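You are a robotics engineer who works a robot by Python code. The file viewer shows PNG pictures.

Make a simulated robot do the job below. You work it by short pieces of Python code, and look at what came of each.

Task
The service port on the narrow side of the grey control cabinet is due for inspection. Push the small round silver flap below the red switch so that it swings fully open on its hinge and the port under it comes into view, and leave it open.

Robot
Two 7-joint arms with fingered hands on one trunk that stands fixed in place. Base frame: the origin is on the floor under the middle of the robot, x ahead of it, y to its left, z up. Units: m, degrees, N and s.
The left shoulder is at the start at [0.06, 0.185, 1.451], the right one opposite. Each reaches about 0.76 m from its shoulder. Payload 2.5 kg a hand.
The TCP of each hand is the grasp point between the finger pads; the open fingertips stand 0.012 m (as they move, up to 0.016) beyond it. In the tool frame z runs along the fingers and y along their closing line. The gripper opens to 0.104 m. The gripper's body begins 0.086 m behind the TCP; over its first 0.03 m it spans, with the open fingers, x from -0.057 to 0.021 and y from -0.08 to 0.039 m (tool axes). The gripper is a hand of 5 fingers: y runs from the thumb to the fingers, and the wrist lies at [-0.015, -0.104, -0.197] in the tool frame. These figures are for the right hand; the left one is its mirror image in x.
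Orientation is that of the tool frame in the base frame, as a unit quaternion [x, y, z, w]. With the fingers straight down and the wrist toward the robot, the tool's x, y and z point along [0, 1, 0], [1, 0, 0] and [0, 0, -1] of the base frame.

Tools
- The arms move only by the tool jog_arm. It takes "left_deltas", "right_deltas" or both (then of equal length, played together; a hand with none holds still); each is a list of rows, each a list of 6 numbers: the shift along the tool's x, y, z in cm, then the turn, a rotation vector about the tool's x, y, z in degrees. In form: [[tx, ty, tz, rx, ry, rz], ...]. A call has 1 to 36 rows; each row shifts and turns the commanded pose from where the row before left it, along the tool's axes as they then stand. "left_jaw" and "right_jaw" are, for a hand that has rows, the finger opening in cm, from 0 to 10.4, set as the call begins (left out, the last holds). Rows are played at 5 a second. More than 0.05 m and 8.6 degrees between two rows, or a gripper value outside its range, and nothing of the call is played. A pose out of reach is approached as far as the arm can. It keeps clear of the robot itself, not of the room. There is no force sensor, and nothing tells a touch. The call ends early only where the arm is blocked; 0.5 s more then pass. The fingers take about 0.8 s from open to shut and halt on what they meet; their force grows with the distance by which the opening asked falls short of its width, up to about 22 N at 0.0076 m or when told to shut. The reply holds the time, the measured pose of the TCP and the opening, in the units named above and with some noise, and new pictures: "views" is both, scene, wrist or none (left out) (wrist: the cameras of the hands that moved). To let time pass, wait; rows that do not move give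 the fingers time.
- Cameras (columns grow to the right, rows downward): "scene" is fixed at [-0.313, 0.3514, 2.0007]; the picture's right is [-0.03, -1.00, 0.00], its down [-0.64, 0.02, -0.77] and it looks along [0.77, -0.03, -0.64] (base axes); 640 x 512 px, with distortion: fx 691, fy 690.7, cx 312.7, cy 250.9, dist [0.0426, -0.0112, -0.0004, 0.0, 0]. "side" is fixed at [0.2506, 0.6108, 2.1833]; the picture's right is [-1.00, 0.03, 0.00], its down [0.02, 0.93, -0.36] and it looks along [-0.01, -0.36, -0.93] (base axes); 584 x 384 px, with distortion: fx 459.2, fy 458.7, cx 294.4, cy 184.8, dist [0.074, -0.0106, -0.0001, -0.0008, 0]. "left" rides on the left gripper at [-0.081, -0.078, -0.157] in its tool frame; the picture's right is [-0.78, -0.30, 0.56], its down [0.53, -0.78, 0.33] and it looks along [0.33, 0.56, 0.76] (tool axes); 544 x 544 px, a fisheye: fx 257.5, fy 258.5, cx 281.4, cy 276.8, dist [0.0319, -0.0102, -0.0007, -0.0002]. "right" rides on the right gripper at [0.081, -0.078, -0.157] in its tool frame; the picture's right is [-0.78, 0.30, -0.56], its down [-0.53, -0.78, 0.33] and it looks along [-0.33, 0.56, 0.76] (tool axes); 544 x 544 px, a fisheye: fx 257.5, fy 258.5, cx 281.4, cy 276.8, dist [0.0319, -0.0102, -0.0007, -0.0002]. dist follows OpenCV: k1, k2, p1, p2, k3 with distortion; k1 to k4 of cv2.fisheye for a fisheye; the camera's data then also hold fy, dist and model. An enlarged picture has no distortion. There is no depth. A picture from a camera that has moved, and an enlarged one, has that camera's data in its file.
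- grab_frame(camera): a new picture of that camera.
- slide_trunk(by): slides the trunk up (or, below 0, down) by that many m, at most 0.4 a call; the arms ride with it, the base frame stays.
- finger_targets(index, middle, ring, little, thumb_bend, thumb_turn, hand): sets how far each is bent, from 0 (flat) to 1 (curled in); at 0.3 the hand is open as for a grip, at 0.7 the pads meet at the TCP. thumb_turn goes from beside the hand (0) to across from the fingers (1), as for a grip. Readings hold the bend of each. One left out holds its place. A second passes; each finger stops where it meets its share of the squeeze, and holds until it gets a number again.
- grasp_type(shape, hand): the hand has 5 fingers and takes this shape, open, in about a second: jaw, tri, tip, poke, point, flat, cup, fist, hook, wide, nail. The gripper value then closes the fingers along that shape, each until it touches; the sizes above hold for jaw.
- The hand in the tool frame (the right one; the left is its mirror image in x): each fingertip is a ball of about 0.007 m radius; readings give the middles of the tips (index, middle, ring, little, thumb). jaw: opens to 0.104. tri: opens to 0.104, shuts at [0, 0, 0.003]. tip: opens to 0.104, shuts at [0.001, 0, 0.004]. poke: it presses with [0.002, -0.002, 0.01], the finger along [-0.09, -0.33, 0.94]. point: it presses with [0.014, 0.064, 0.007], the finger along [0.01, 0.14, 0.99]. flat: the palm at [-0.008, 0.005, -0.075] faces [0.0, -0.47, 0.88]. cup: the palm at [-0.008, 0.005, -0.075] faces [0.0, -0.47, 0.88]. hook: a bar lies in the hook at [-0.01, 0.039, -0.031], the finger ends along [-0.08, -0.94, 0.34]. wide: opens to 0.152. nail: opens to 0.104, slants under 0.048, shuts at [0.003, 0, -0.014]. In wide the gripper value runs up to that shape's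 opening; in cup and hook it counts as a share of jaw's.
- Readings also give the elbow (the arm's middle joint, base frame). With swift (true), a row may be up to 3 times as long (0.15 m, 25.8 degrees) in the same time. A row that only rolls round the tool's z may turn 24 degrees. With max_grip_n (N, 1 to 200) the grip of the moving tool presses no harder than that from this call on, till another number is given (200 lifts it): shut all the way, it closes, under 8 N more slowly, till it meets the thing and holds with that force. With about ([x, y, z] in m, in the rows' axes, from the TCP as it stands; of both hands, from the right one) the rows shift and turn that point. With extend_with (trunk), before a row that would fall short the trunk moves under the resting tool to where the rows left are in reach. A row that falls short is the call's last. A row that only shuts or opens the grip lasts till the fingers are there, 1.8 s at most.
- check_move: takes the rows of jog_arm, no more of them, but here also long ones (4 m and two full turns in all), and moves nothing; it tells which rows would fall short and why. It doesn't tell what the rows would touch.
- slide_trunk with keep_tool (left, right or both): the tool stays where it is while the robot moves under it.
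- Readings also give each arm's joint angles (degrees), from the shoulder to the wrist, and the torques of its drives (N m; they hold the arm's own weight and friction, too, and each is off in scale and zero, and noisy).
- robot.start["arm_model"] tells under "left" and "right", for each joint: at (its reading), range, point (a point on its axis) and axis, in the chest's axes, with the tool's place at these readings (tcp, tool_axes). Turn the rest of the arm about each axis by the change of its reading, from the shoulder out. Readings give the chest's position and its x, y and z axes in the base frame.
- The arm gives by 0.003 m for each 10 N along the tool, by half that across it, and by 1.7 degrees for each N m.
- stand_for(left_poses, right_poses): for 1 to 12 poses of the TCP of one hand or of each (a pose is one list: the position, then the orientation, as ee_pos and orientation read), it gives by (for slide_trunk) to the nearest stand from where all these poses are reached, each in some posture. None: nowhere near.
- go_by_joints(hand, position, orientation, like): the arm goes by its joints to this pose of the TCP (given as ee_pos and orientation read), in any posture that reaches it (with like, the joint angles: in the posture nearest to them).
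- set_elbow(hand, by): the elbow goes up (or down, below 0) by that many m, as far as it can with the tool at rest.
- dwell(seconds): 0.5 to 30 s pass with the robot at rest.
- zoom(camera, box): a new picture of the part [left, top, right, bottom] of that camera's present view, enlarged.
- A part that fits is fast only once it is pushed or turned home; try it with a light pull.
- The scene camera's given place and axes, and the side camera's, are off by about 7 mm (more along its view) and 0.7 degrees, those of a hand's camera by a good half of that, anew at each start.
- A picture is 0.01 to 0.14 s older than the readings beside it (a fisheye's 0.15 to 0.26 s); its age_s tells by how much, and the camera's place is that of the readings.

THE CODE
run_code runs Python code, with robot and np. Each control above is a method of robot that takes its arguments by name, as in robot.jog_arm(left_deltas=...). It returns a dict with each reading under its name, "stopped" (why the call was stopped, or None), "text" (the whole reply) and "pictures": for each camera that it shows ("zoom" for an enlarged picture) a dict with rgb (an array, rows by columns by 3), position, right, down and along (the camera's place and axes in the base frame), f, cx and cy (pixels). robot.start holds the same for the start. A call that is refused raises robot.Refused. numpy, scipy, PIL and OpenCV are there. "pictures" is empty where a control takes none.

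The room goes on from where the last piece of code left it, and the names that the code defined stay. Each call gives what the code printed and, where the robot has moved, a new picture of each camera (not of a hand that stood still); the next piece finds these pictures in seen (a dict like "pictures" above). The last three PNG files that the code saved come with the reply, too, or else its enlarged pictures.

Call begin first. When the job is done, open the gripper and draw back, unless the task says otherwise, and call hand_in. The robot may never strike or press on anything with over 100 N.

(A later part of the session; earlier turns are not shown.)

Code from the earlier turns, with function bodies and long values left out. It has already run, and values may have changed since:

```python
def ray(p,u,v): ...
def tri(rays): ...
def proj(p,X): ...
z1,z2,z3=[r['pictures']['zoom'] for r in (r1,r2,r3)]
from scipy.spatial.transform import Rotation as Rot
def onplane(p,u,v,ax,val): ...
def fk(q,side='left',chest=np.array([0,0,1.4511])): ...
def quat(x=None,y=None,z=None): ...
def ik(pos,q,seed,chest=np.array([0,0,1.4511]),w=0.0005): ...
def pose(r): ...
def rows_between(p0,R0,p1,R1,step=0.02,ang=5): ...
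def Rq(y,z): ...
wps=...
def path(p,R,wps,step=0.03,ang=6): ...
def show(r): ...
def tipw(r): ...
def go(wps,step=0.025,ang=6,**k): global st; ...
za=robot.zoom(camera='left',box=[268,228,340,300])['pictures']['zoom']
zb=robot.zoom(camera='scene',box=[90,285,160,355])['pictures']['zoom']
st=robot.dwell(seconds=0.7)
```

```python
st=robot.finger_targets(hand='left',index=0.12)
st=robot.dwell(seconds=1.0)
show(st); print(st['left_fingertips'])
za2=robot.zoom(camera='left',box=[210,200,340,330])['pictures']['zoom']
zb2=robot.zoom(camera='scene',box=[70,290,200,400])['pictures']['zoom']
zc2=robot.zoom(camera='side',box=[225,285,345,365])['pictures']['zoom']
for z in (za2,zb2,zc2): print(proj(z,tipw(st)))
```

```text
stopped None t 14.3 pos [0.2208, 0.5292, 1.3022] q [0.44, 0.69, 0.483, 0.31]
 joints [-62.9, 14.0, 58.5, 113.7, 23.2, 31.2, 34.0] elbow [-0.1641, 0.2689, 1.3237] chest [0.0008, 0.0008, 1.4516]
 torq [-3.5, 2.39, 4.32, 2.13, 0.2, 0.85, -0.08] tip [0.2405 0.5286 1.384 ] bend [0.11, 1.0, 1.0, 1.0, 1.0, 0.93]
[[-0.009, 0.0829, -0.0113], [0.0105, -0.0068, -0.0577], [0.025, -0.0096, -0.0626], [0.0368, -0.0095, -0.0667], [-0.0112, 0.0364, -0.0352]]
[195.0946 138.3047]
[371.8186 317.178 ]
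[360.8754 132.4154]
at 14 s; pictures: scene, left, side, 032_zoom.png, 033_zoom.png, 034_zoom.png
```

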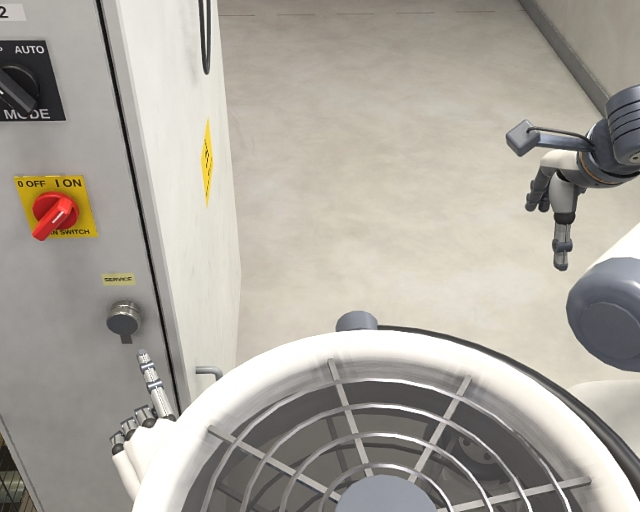

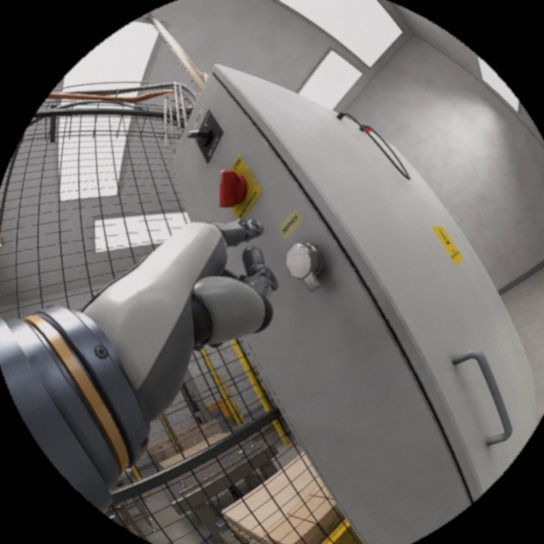

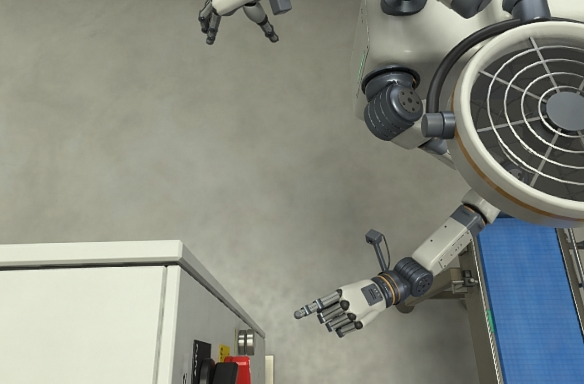

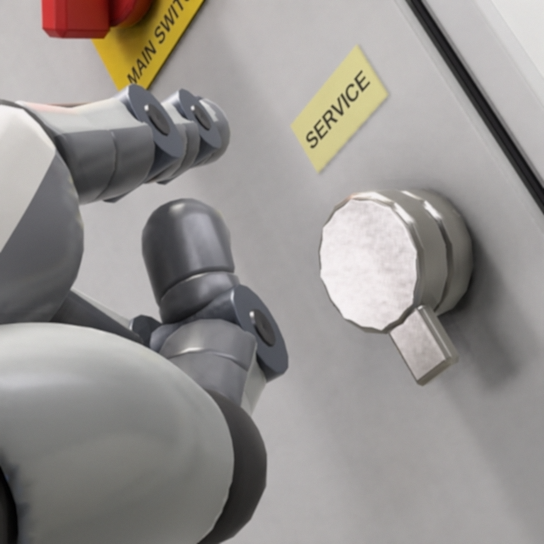

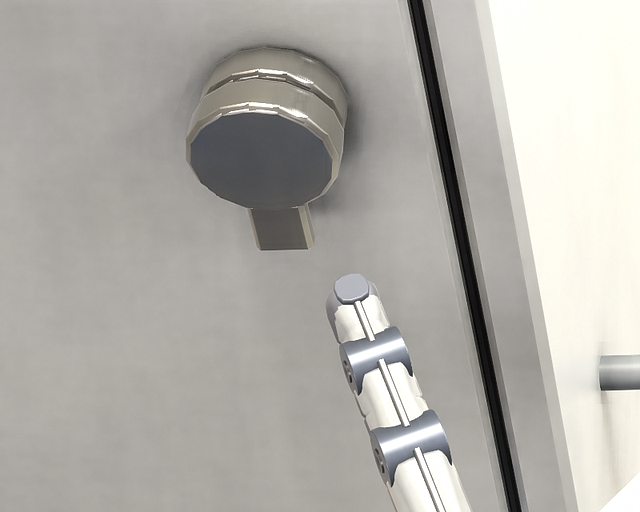

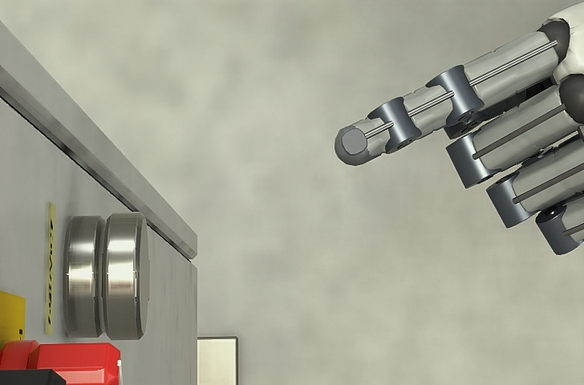

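```python
ob=np.array([20,14]); oc=np.array([6,-13]); oa=np.array([-9,3])
rb=lambda u,v: ray(zb2,u+ob[0],v+ob[1]); rc=lambda u,v: ray(zc2,u+oc[0],v+oc[1]); ra=lambda u,v: ray(za2,u+oa[0],v+oa[1])
print('cap',tri([rb(261,160),rc(144,277)]),tri([rb(261,160),rc(144,277),ra(368,263)]))
print('tab',tri([rb(284,250),ra(432,371)]))
def hit(r,ax,val): o,d=r; return o+d*(val-o[ax])/d[ax]
print('label',tri([rc(50,267),ra(339,108)]))
for nm,u,z in [('base back top',67,1.385),('base front top',96,1.385),('cap back top',106,1.385),('cap front top',137,1.385)]:
    print(nm,hit(rc(u,275),2,z))
T=np.array(st['left_fingertips'][0])
def Ryp(yaw,pitch,roll=0):
    y,p=np.radians([yaw,pitch]); 
    return Rq([0,0,1],[np.cos(p)*np.cos(y),np.cos(p)*np.sin(y),np.sin(p)])*Rot.from_rotvec([0,0,np.radians(roll)])
for yaw,pitch in [(25,-20),(40,-20),(50,-20),(60,-20),(50,-10),(50,-30),(65,-10)]:
    R=Ryp(yaw,pitch)
    for tip in ([0.33,0.57,1.317],[0.285,0.57,1.38],[0.31,0.57,1.43]):
        pos=np.array(tip)-R.apply(T)
        j,e=ik(pos,R.as_quat(),np.array(st['left_joint angles'])); _,_,pts=fk(j)
        print(yaw,pitch,tip,j.round(0),round(e,4),'elbow',pts[3].round(2),'wrist',pts[5].round(2))
```

```text
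cap (array([0.315 , 0.5685, 1.3601]), [0.0002, 0.0002]) (array([0.3135, 0.5684, 1.363 ]), [0.0013, 0.0012, 0.001])
tab (array([0.3118, 0.5671, 1.3272]), [0.0002, 0.0002])
label (array([0.3401, 0.5687, 1.4193]), [0.0009, 0.0009])
base back top [0.3389 0.5687 1.385 ]
base front top [0.3291 0.5689 1.385 ]
cap back top [0.3258 0.569  1.385 ]
cap front top [0.3153 0.5693 1.385 ]
25 -20 [0.33, 0.57, 1.317] [-41.  27.  46.  93.  19.  31.  28.] 0.0 elbow [-0.08  0.32  1.27] wrist [0.1  0.49 1.2 ]
25 -20 [0.285, 0.57, 1.38] [-55.  25.  57. 104.  24.  27.  33.] 0.0 elbow [-0.13  0.31  1.31] wrist [0.06 0.49 1.27]
25 -20 [0.31, 0.57, 1.43] [-55.  29.  63. 111.  26.  16.  35.] 0.0 elbow [-0.12  0.33  1.31] wrist [0.08 0.49 1.32]
40 -20 [0.33, 0.57, 1.317] [-27.  10.  50. 104.  13.  15.  15.] 0.0 elbow [-0.05  0.25  1.21] wrist [0.13 0.43 1.2 ]
40 -20 [0.285, 0.57, 1.38] [-38.  10.  59. 117.  16.   8.  22.] 0.0 elbow [-0.09  0.25  1.24] wrist [0.09 0.43 1.27]
40 -20 [0.31, 0.57, 1.43] [-35.  16.  62. 123.  13.  -5.  27.] 0.0 elbow [-0.08  0.27  1.24] wrist [0.11 0.43 1.32]
50 -20 [0.33, 0.57, 1.317] [-16.  -1.  54. 108.   5.   9.   7.] 0.0001 elbow [-0.    0.2   1.19] wrist [0.16 0.4  1.2 ]
50 -20 [0.285, 0.57, 1.38] [-25.   1.  60. 123.   5.  -2.  18.] 0.0001 elbow [-0.04  0.21  1.2 ] wrist [0.11 0.4  1.27]
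50 -20 [0.31, 0.57, 1.43] [-21.   8.  59. 128.  -1. -15.  24.] 0.0001 elbow [-0.03  0.24  1.2 ] wrist [0.14 0.4  1.32]
60 -20 [0.33, 0.57, 1.317] [ -3. -11.  59. 110.  -2.   8.  -2.] 0.0001 elbow [0.06 0.15 1.18] wrist [0.19 0.38 1.2 ]
60 -20 [0.285, 0.57, 1.38] [-11.  -8.  61. 126.  -6.  -6.  12.] 0.0001 elbow [0.02 0.16 1.18] wrist [0.14 0.38 1.27]
60 -20 [0.31, 0.57, 1.43] [ -7.  -1.  57. 131. -14. -20.  18.] 0.0001 elbow [0.04 0.2  1.18] wrist [0.17 0.38 1.32]
50 -10 [0.33, 0.57, 1.317] [-13.   4.  51.  95.  12.  28.   1.] 0.0 elbow [0.01 0.22 1.19] wrist [0.17 0.42 1.16]
50 -10 [0.285, 0.57, 1.38] [-21.   2.  58. 112.  11.  16.   8.] 0.0 elbow [-0.03  0.21  1.2 ] wrist [0.13 0.42 1.23]
50 -10 [0.31, 0.57, 1.43] [-15.   5.  59. 118.   5.   3.  12.] 0.0001 elbow [0.   0.23 1.19] wrist [0.15 0.42 1.28]
50 -30 [0.33, 0.57, 1.317] [-20.  -0.  53. 119.  -2. -10.  18.] 0.0001 elbow [-0.02  0.2   1.19] wrist [0.15 0.39 1.25]
50 -30 [0.285, 0.57, 1.38] [-33.   5.  60. 132.   3. -19.  28.] 0.0001 elbow [-0.08  0.22  1.22] wrist [0.1  0.39 1.31]
50 -30 [0.31, 0.57, 1.43] [-31.  16.  61. 136.   0. -34.  35.] 0.0001 elbow [-0.06  0.27  1.23] wrist [0.13 0.39 1.36]
65 -10 [0.33, 0.57, 1.317] [  2.  -8.  58.  97.   8.  27. -15.] 0.0001 elbow [0.08 0.16 1.18] wrist [0.22 0.38 1.16]
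65 -10 [0.285, 0.57, 1.38] [ -2. -10.  63. 115.   2.  13.  -5.] 0.0001 elbow [0.06 0.15 1.18] wrist [0.17 0.38 1.23]
65 -10 [0.31, 0.57, 1.43] [  5.  -8.  61. 121.  -9.   1.   0.] 0.0001 elbow [0.09 0.17 1.18] wrist [0.2  0.38 1.28]
at 14 s; pictures: none, as the robot has not moved
```

```python
def tipgo(tips,R=None,step=0.01,ang=4):
    if R is None: R=Rc
    Rs=R if isinstance(R,list) else [R]*len(tips)
    return go([(np.array(t)-Ri.apply(T),Ri) for t,Ri in zip(tips,Rs)],step,ang)
Rc=Ryp(45,-20)
tipgo([[0.26,0.54,1.31],[0.305,0.56,1.305]],step=0.012)
def looks():
    global A,B,C
    lp=robot.grab_frame(camera='left')['pictures']['left']
    u,v=proj(lp,[0.315,0.5685,1.355]); 
    A=robot.zoom(camera='left',box=[int(u-55),int(v-55),int(u+55),int(v+55)])['pictures']['zoom']
    B=robot.zoom(camera='scene',box=[55,270,195,382])['pictures']['zoom']
    C=robot.zoom(camera='side',box=[215,295,315,375])['pictures']['zoom']
    print('tip px',[proj(z,tipw(st)).round(0) for z in (A,B,C)])
looks()
```

```text
stopped None t 17.1 pos [0.286, 0.5551, 1.2217] q [0.311, 0.758, 0.531, 0.218]
 joints [-26.7, 2.3, 51.7, 106.7, 14.1, 16.2, 8.3] elbow [-0.0495, 0.2089, 1.206] chest [0.0009, 0.0009, 1.4516]
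 torq [-0.24, 3.73, 2.04, 4.23, -0.08, 0.94, -0.1] tip [0.3048 0.5614 1.3035] bend [0.11, 1.0, 1.0, 1.0, 1.0, 0.93]
tip px [array([358., 479.]), array([379., 424.]), array([286., 203.])]
at 17 s; pictures: scene, left, side, 038_zoom.png, 039_zoom.png, 040_zoom.png
```

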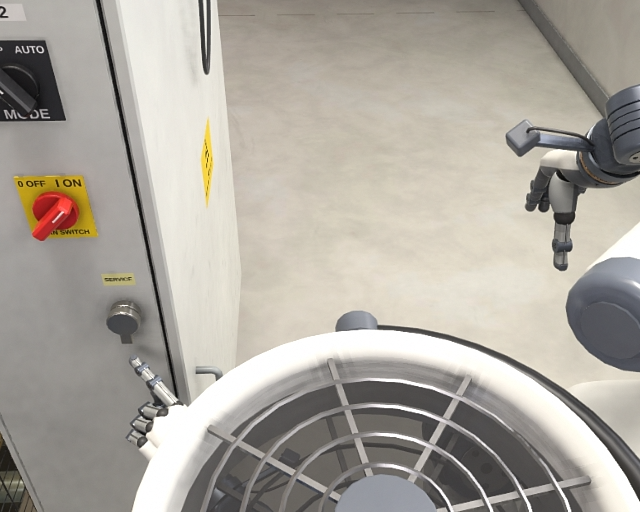

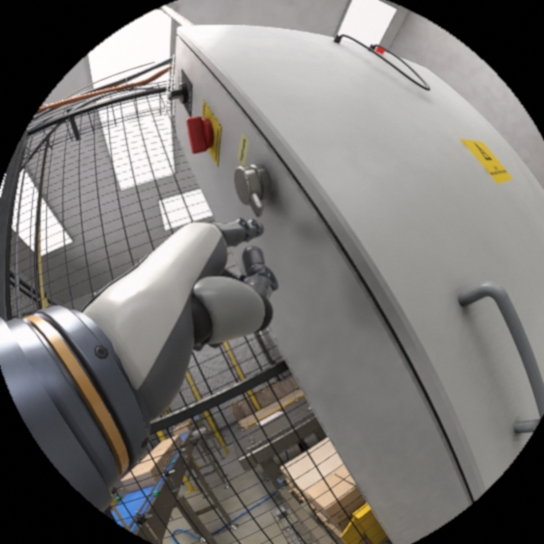

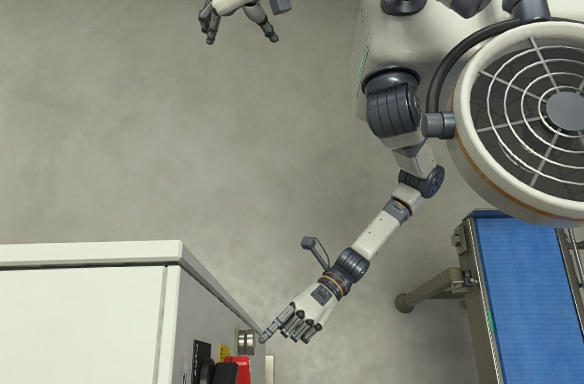

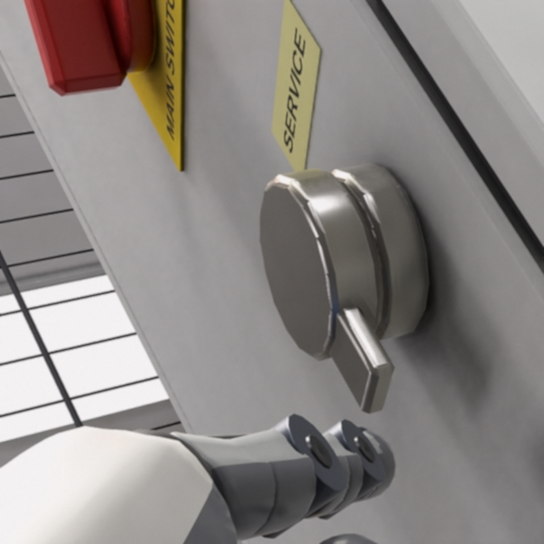

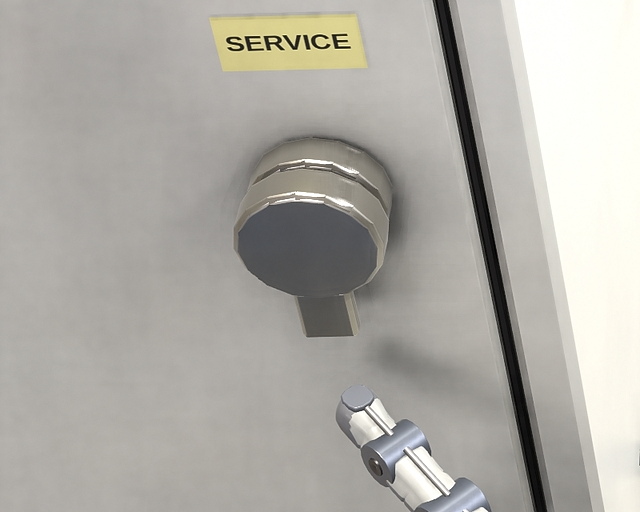

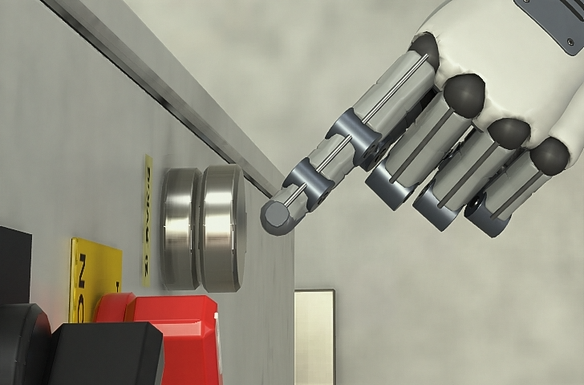

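```python
Rc=Ryp(57,-10)
tipgo([[0.312,0.563,1.307]],step=0.005,ang=2.5)
tipgo([[0.326,0.568,1.312]],step=0.004)
looks()
```

```text
stopped None t 18.9 pos [0.3025, 0.5663, 1.2225] q [0.22, 0.733, 0.617, 0.183]
 joints [-12.1, -2.0, 52.0, 96.7, 16.9, 29.8, -9.8] elbow [0.015, 0.1917, 1.185] chest [0.0011, 0.0007, 1.4519]
 torq [2.01, 4.27, 0.82, 3.87, -0.22, 0.82, -0.07] tip [0.3119 0.5638 1.3061] bend [0.11, 1.0, 1.0, 1.0, 1.0, 0.93]
stopped None t 20.1 pos [0.3173, 0.5709, 1.2281] q [0.216, 0.735, 0.617, 0.179]
 joints [-9.0, -1.4, 52.0, 95.9, 16.3, 28.2, -11.5] elbow [0.0318, 0.1948, 1.1837] chest [0.0007, 0.0008, 1.4519]
 torq [2.41, 4.36, 0.31, 4.04, -0.2, 1.02, -0.05] tip [0.3269 0.5687 1.3117] bend [0.11, 1.0, 1.0, 1.0, 1.0, 0.93]
tip px [array([416., 432.]), array([361., 349.]), array([224., 224.])]
at 20 s; pictures: scene, left, side, 045_zoom.png, 046_zoom.png, 047_zoom.png
```

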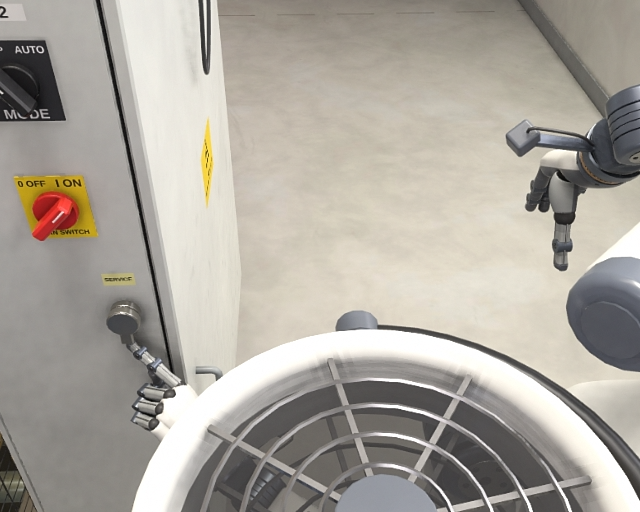

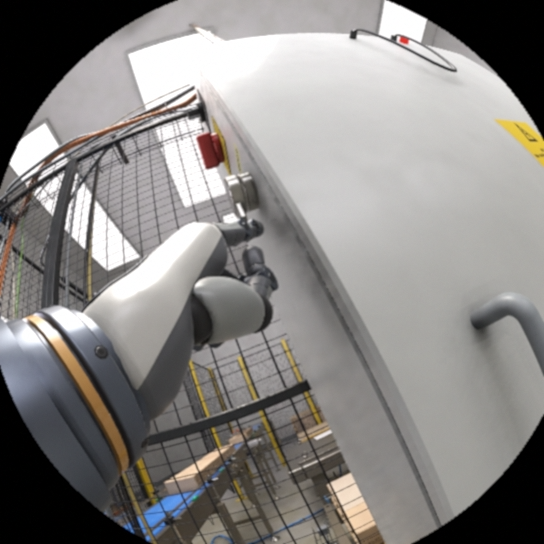

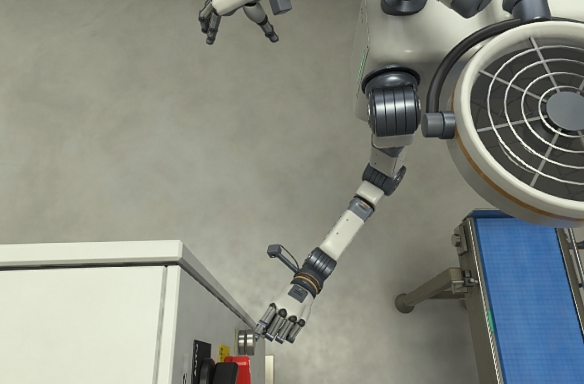

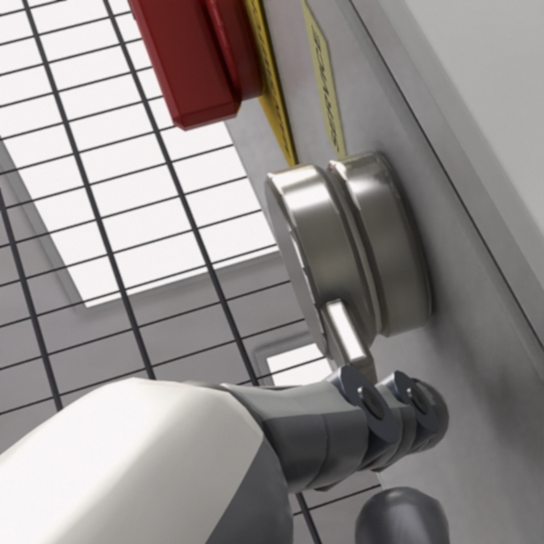

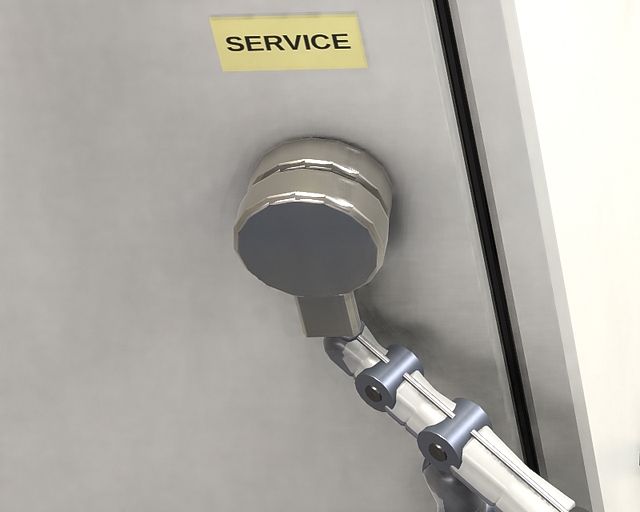

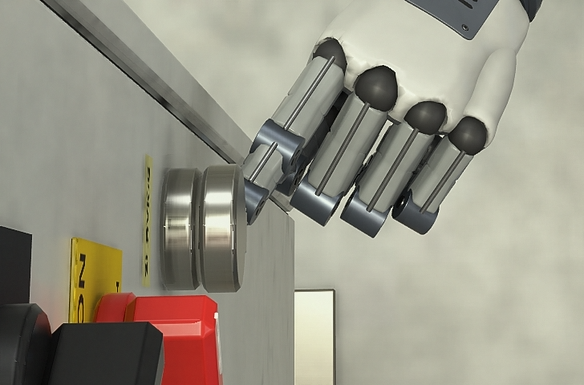

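```python
tipgo([[0.327,0.570,1.325]],step=0.003)
tipgo([[0.321,0.570,1.327]],step=0.002)
looks()
```

```text
stopped None t 21.5 pos [0.3159, 0.5718, 1.2423] q [0.217, 0.735, 0.614, 0.186]
 joints [-9.2, -1.2, 52.5, 99.0, 17.0, 24.9, -11.2] elbow [0.0275, 0.1977, 1.1826] chest [0.001, 0.0008, 1.4519]
 torq [1.66, 4.11, 0.75, 4.48, -0.15, 1.12, -0.03] tip [0.3248 0.5677 1.3298] bend [0.08, 1.0, 1.0, 1.0, 1.0, 0.93]
stopped None t 22.8 pos [0.3123, 0.5711, 1.2417] q [0.218, 0.735, 0.616, 0.181]
 joints [-9.7, -1.5, 52.8, 99.5, 16.8, 25.0, -11.3] elbow [0.0265, 0.1949, 1.1829] chest [0.0009, 0.0008, 1.4519]
 torq [1.78, 4.75, 0.8, 4.6, -0.06, 1.25, 0.0] tip [0.3205 0.5647 1.3333] bend [0.05, 1.0, 1.0, 1.0, 1.0, 0.93]
tip px [array([352., 358.]), array([359., 314.]), array([237., 209.])]
at 23 s; pictures: scene, left, side, 052_zoom.png, 053_zoom.png, 054_zoom.png
```

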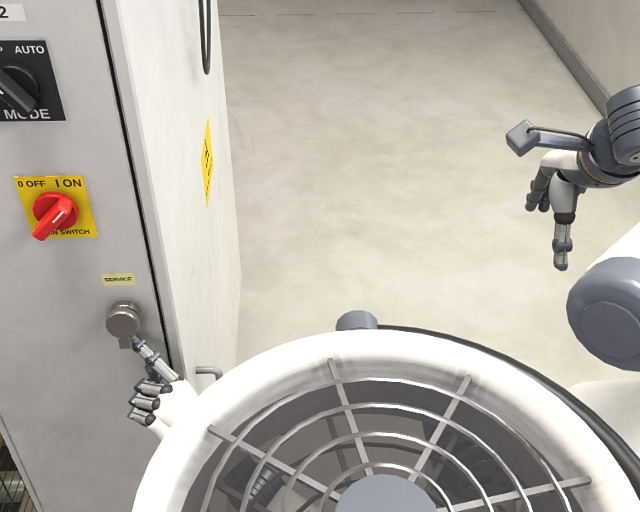

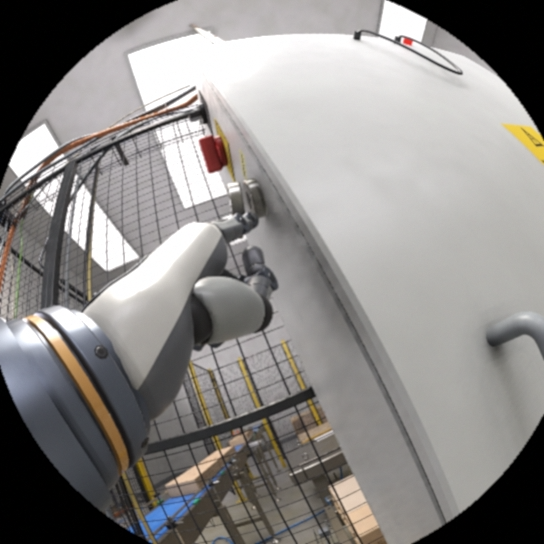

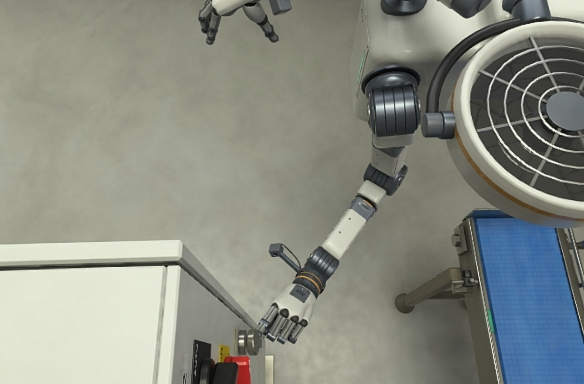

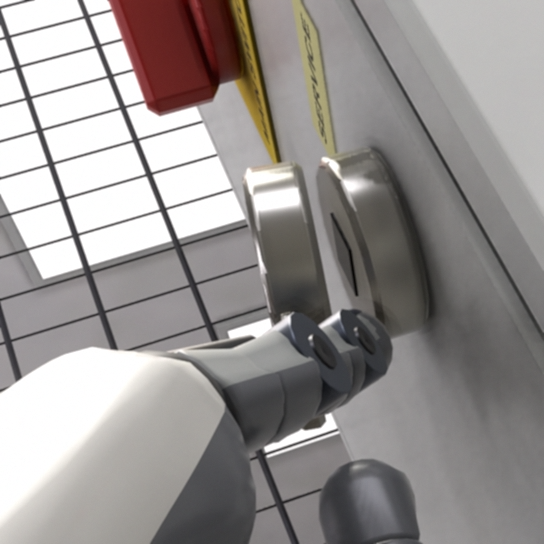

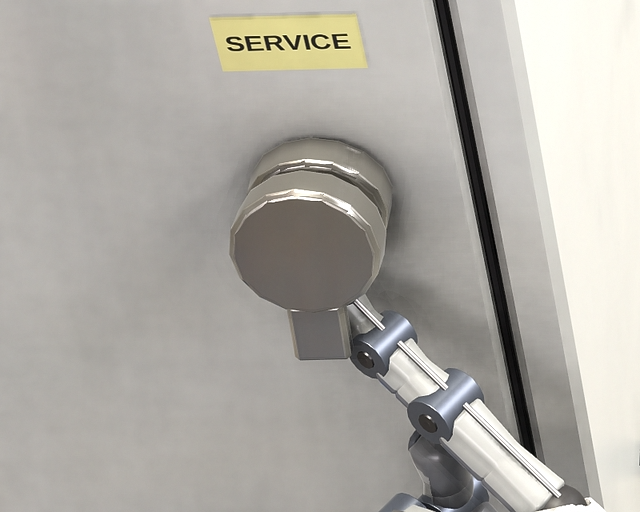

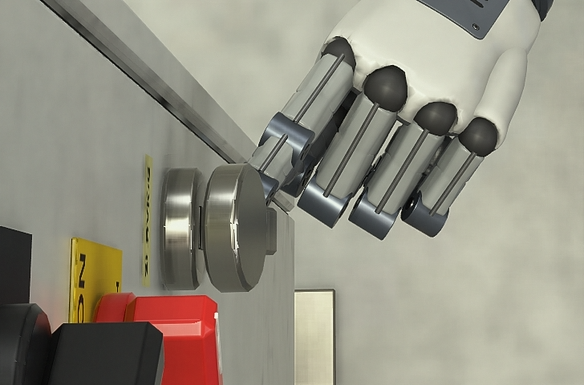

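```python
H=np.array([0.326,0.5685,1.3835])
def flap(a,s,n,y=0.0):
    a=np.radians(a); return H+s*np.array([-np.sin(a),0,-np.cos(a)])+n*np.array([-np.cos(a),0,np.sin(a)])+[0,y,0]
for a in (0,8,12,16,20):
    print(a,(proj(B,flap(a,0.057,0.0125))-ob).round(0),(proj(C,flap(a,0.057,0.0125))-oc).round(0),(proj(B,flap(a,0.0215,0.0115))-ob).round(0))
st=robot.dwell(seconds=0.5); show(st); print(st['left_fingertips'])
T=np.array(st['left_fingertips'][0])
arc=[flap(a,s,-0.007,0.001) for a,s in [(20,0.047),(27,0.044),(35,0.041),(45,0.040)]]
print(np.array(arc))
tipgo(arc,step=0.003)
print(st['left_fingertips'])
looks()
```

```text
0 [326. 334.] [252. 233.] [305. 245.]
8 [320. 349.] [273. 233.] [302. 248.]
12 [316. 355.] [283. 232.] [301. 249.]
16 [313. 361.] [293. 232.] [299. 249.]
20 [310. 365.] [303. 231.] [298. 249.]
stopped None t 23.3 pos [0.3124, 0.5714, 1.2421] q [0.218, 0.735, 0.616, 0.181]
 joints [-9.7, -1.4, 52.8, 99.5, 16.9, 24.9, -11.3] elbow [0.0265, 0.1949, 1.1829] chest [0.0009, 0.0008, 1.4519]
 torq [2.34, 4.29, 0.83, 4.79, -0.11, 1.02, -0.04] tip [0.3198 0.5644 1.3337] bend [0.04, 1.0, 1.0, 1.0, 1.0, 0.93]
[[-0.0098, 0.0899, -0.0179], [0.0105, -0.0068, -0.0577], [0.025, -0.0096, -0.0626], [0.0368, -0.0095, -0.0667], [-0.0112, 0.0364, -0.0352]]
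[[0.3165 0.5695 1.3369]
 [0.3123 0.5695 1.3411]
 [0.3082 0.5695 1.3459]
 [0.3027 0.5695 1.3503]]
stopped None t 25.8 pos [0.2949, 0.5768, 1.2608] q [0.218, 0.735, 0.616, 0.181]
 joints [-12.2, -1.1, 54.9, 103.8, 18.1, 21.4, -9.9] elbow [0.0144, 0.1971, 1.1863] chest [0.0009, 0.0008, 1.4519]
 torq [1.1, 3.63, 1.11, 4.46, -0.06, 0.99, 0.0] tip [0.3033 0.5683 1.3539] bend [0.04, 1.0, 1.0, 1.0, 1.0, 0.93]
[[-0.0114, 0.0912, -0.0189], [0.0105, -0.0068, -0.0577], [0.025, -0.0096, -0.0626], [0.0368, -0.0095, -0.0667], [-0.0112, 0.0364, -0.0352]]
tip px [array([226., 315.]), array([324., 308.]), array([281., 215.])]
at 26 s; pictures: scene, left, side, 059_zoom.png, 060_zoom.png, 061_zoom.png
```

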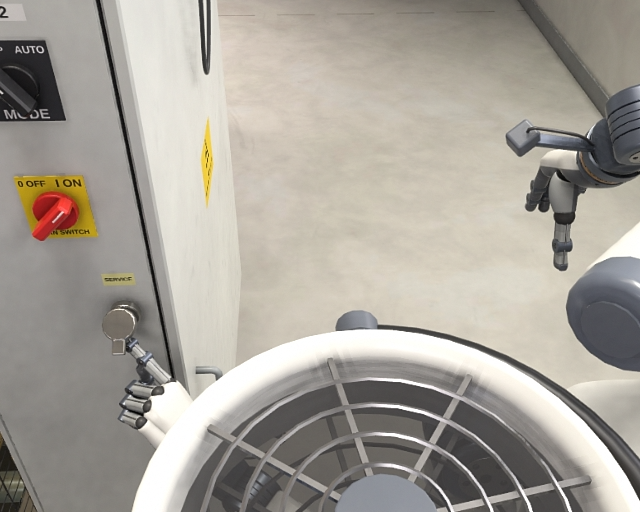

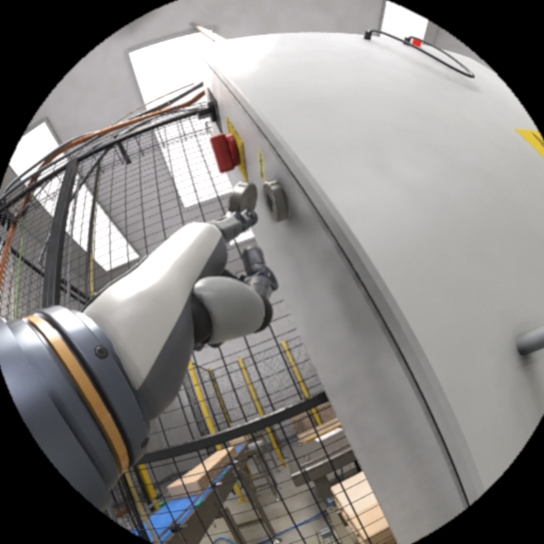

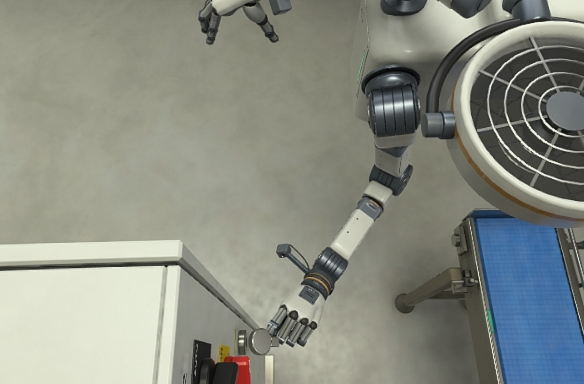

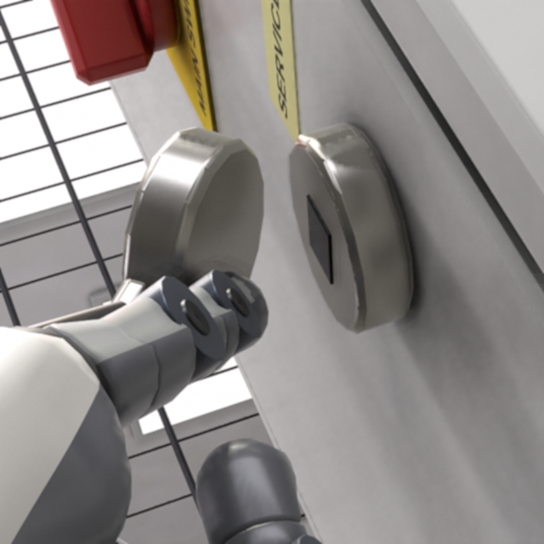

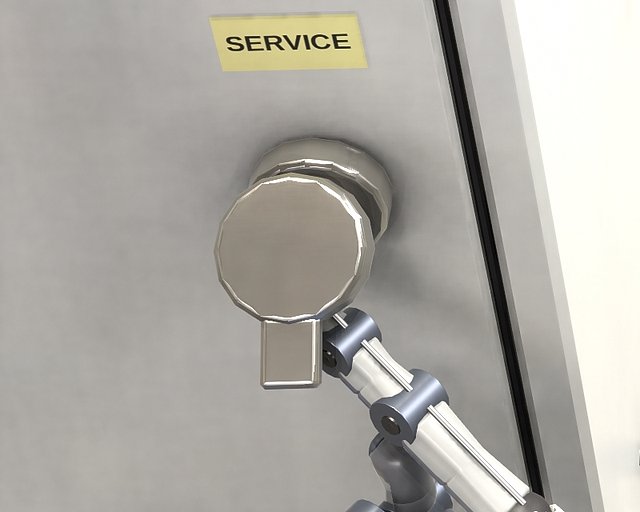

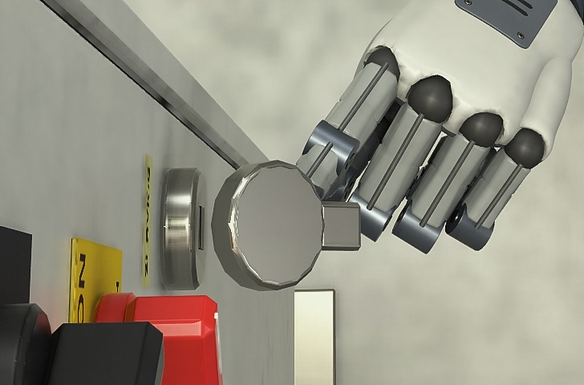

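```python
rB=lambda u,v: ray(B,u+ob[0],v+ob[1]); rC=lambda u,v: ray(C,u+oc[0],v+oc[1])
c0=tri([rB(310,246),rC(239,229)]); c2=tri([rB(290,250),rC(279,224)]); t2=tri([rB(291,382),rC(359,226)]); t1=tri([rB(323,358),rC(277,231)])
print(c0,c2,t2,t1,sep='\n')
d=t2[0]-c2[0]; print(np.linalg.norm(d),np.degrees(np.arctan2(-d[0],-d[2])))
a=np.arctan2(-d[0],-d[2])
# rotation in the x-z plane
M=np.array([[np.cos(a),np.sin(a)],[-np.sin(a),np.cos(a)]])
print(M@np.array([0,-1]))
h=np.linalg.solve(np.eye(2)-M,c2[0][[0,2]]-M@c0[0][[0,2]]); print('hinge',h)
```

```text
(array([0.3158, 0.5681, 1.36  ]), [0.0005, 0.0005])
(array([0.3008, 0.568 , 1.3741]), [0.0, 0.0])
(array([0.2743, 0.5677, 1.3498]), [0.0004, 0.0004])
(array([0.3045, 0.5678, 1.3263]), [0.0001, 0.0001])
0.035913319260849286 47.446945573740365
[-0.7367 -0.6763]
hinge [0.3244 1.3841]
at 26 s; pictures: none, as the robot has not moved
```

```python
H=np.array([0.3244,0.568,1.384])
T=np.array(st['left_fingertips'][0])
def table(As):
    for a in As: print(a,'B tab',(proj(B,flap(a,0.060,0.0095))-ob).round(0),'C tab',(proj(C,flap(a,0.060,0.0095))-oc).round(0),'B cap',(proj(B,flap(a,0.024,0.0086))-ob).round(0),'C cap',(proj(C,flap(a,0.024,0.0086))-oc).round(0))
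def loc(p,a):
    a=np.radians(a); d=p-H; return np.array([d@[-np.sin(a),0,-np.cos(a)],d@[-np.cos(a),0,np.sin(a)],d[1]])
print(loc(tipw(st),47.4))
arc=[flap(a,0.038,-0.009,0.002) for a in (55,62,69,76,82)]
tipgo(arc,step=0.003)
print(st['left_fingertips'])
looks(); table([75,80,85,90])
```

```text
[ 0.036  -0.0079  0.0003]
stopped None t 28.1 pos [0.2818, 0.5786, 1.2759] q [0.215, 0.734, 0.617, 0.184]
 joints [-14.1, -1.2, 56.7, 107.7, 19.3, 18.7, -8.6] elbow [0.0042, 0.1949, 1.1844] chest [0.0008, 0.0009, 1.4519]
 torq [0.86, 3.63, 1.17, 4.57, -0.1, 0.98, -0.05] tip [0.2897 0.5701 1.3701] bend [0.03, 1.0, 1.0, 1.0, 1.0, 0.93]
[[-0.0117, 0.0923, -0.0189], [0.0105, -0.0068, -0.0577], [0.025, -0.0096, -0.0626], [0.0368, -0.0095, -0.0667], [-0.0112, 0.0364, -0.0352]]
tip px [array([115., 274.]), array([298., 304.]), array([318., 217.])]
75 B tab [264. 341.] C tab [386. 220.] B cap [282. 224.] C cap [282. 222.]
80 B tab [260. 328.] C tab [387. 220.] B cap [280. 217.] C cap [281. 222.]
85 B tab [256. 314.] C tab [386. 219.] B cap [279. 210.] C cap [279. 221.]
90 B tab [253. 299.] C tab [384. 218.] B cap [278. 203.] C cap [277. 221.]
at 28 s; pictures: scene, left, side, 065_zoom.png, 066_zoom.png, 067_zoom.png
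```

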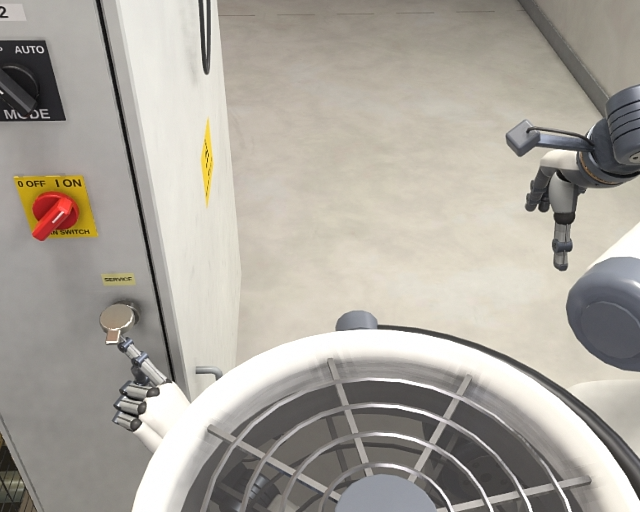

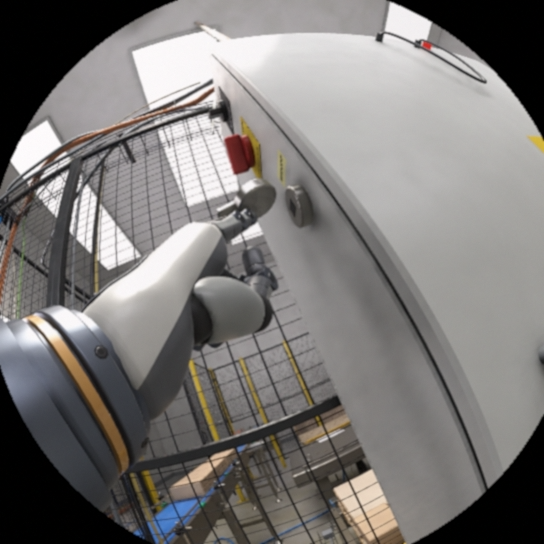

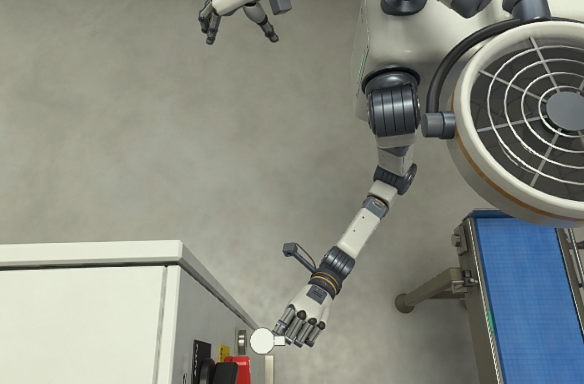

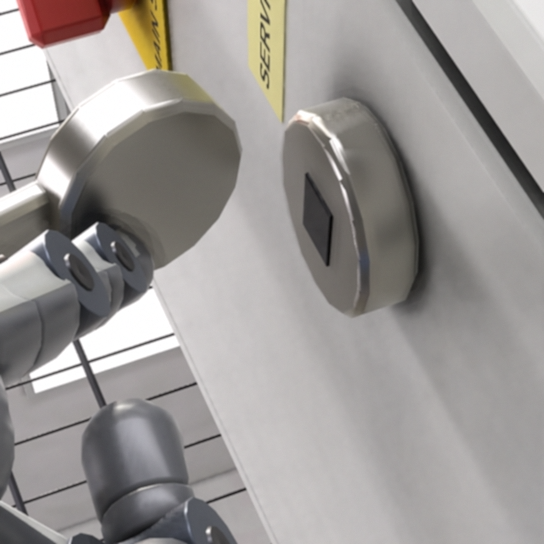

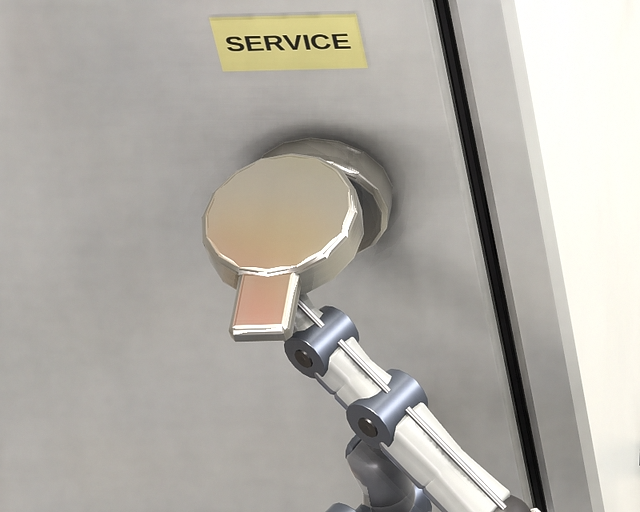

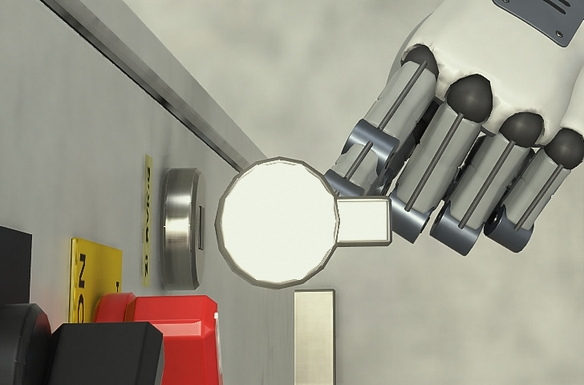

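```python
T=np.array(st['left_fingertips'][0])
tipgo([flap(a,0.038,-0.008,0.002) for a in (87,92)],step=0.002)
print(st['left_fingertips'])
looks(); table([85,90,95,100])
```

```text
stopped None t 29.8 pos [0.2766, 0.5767, 1.2823] q [0.221, 0.734, 0.615, 0.183]
 joints [-15.5, -1.1, 57.3, 109.7, 19.7, 17.0, -8.0] elbow [-0.0019, 0.197, 1.1888] chest [0.0006, 0.0009, 1.4519]
 torq [1.59, 3.57, 1.21, 4.07, -0.18, 1.13, -0.12] tip [0.286  0.5696 1.3734] bend [0.04, 1.0, 1.0, 1.0, 1.0, 0.93]
[[-0.0115, 0.0896, -0.0168], [0.0105, -0.0068, -0.0577], [0.025, -0.0096, -0.0626], [0.0368, -0.0095, -0.0667], [-0.0112, 0.0364, -0.0352]]
tip px [array([ 89., 270.]), array([295., 305.]), array([328., 215.])]
85 B tab [256. 314.] C tab [386. 219.] B cap [279. 210.] C cap [279. 221.]
90 B tab [253. 299.] C tab [384. 218.] B cap [278. 203.] C cap [277. 221.]
95 B tab [250. 282.] C tab [381. 217.] B cap [278. 195.] C cap [274. 221.]
100 B tab [248. 264.] C tab [376. 216.] B cap [277. 188.] C cap [270. 220.]
at 30 s; pictures: scene, left, side, 071_zoom.png, 072_zoom.png, 073_zoom.png
```

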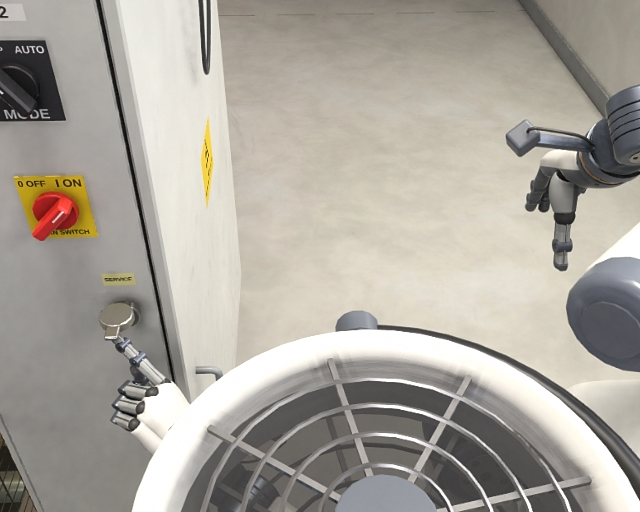

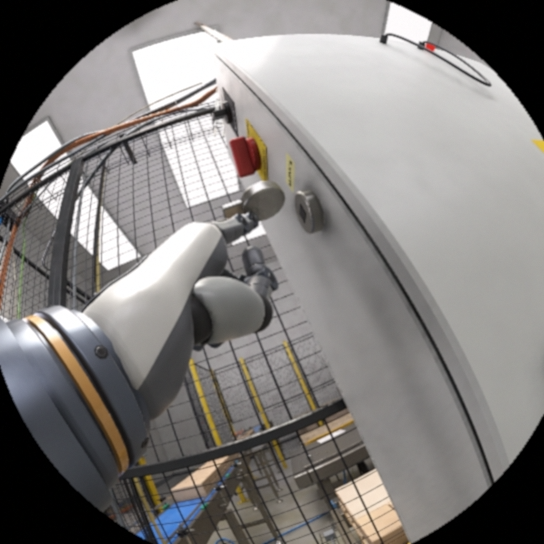

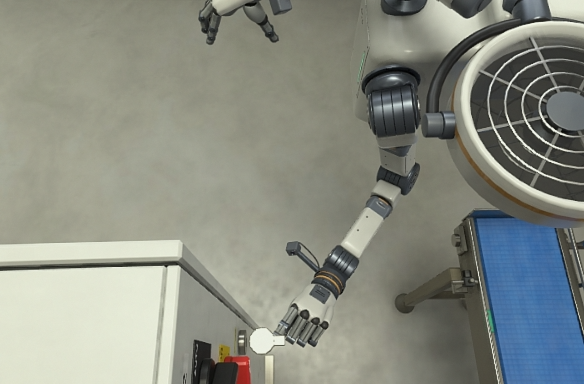

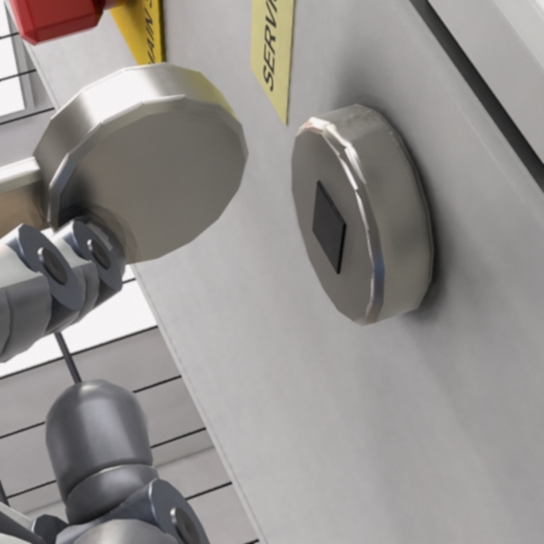

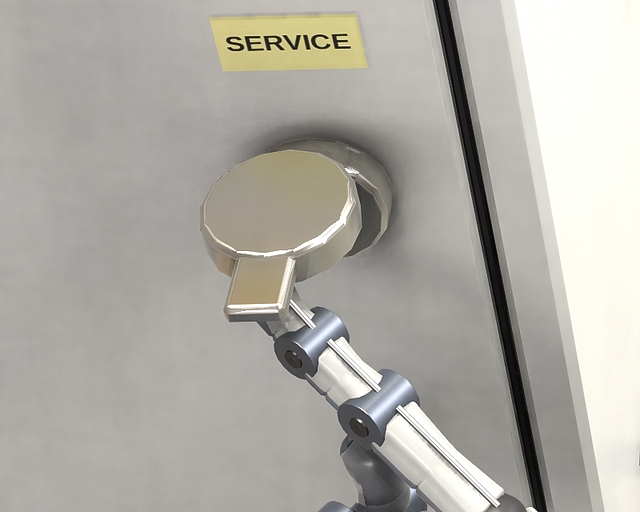

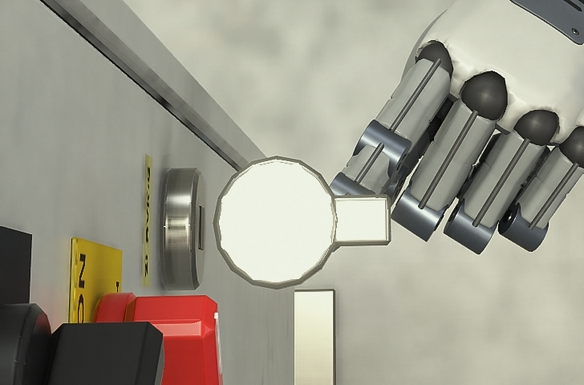

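```python
T=np.array(st['left_fingertips'][0])
print(loc(tipw(st),88))
tipgo([flap(a,0.036,-0.008,0.002) for a in (92,96)],step=0.002)
print(st['left_fingertips'])
looks(); table([90,95,100])
```

```text
[ 0.0387 -0.0092  0.0016]
stopped None t 31.3 pos [0.2786, 0.5791, 1.2886] q [0.216, 0.734, 0.618, 0.181]
 joints [-13.9, -1.5, 57.7, 110.6, 19.4, 15.7, -9.0] elbow [0.0027, 0.1958, 1.188] chest [0.0007, 0.0009, 1.4519]
 torq [1.37, 3.99, 1.37, 4.67, -0.2, 0.98, -0.1] tip [0.2877 0.5718 1.3797] bend [0.04, 1.0, 1.0, 1.0, 1.0, 0.93]
[[-0.0115, 0.0896, -0.0168], [0.0105, -0.0068, -0.0577], [0.025, -0.0096, -0.0626], [0.0368, -0.0095, -0.0667], [-0.0112, 0.0364, -0.0352]]
tip px [array([ 84., 244.]), array([284., 285.]), array([323., 221.])]
90 B tab [253. 299.] C tab [384. 218.] B cap [278. 203.] C cap [277. 221.]
95 B tab [250. 282.] C tab [381. 217.] B cap [278. 195.] C cap [274. 221.]
100 B tab [248. 264.] C tab [376. 216.] B cap [277. 188.] C cap [270. 220.]
at 31 s; pictures: scene, left, side, 077_zoom.png, 078_zoom.png, 079_zoom.png
```

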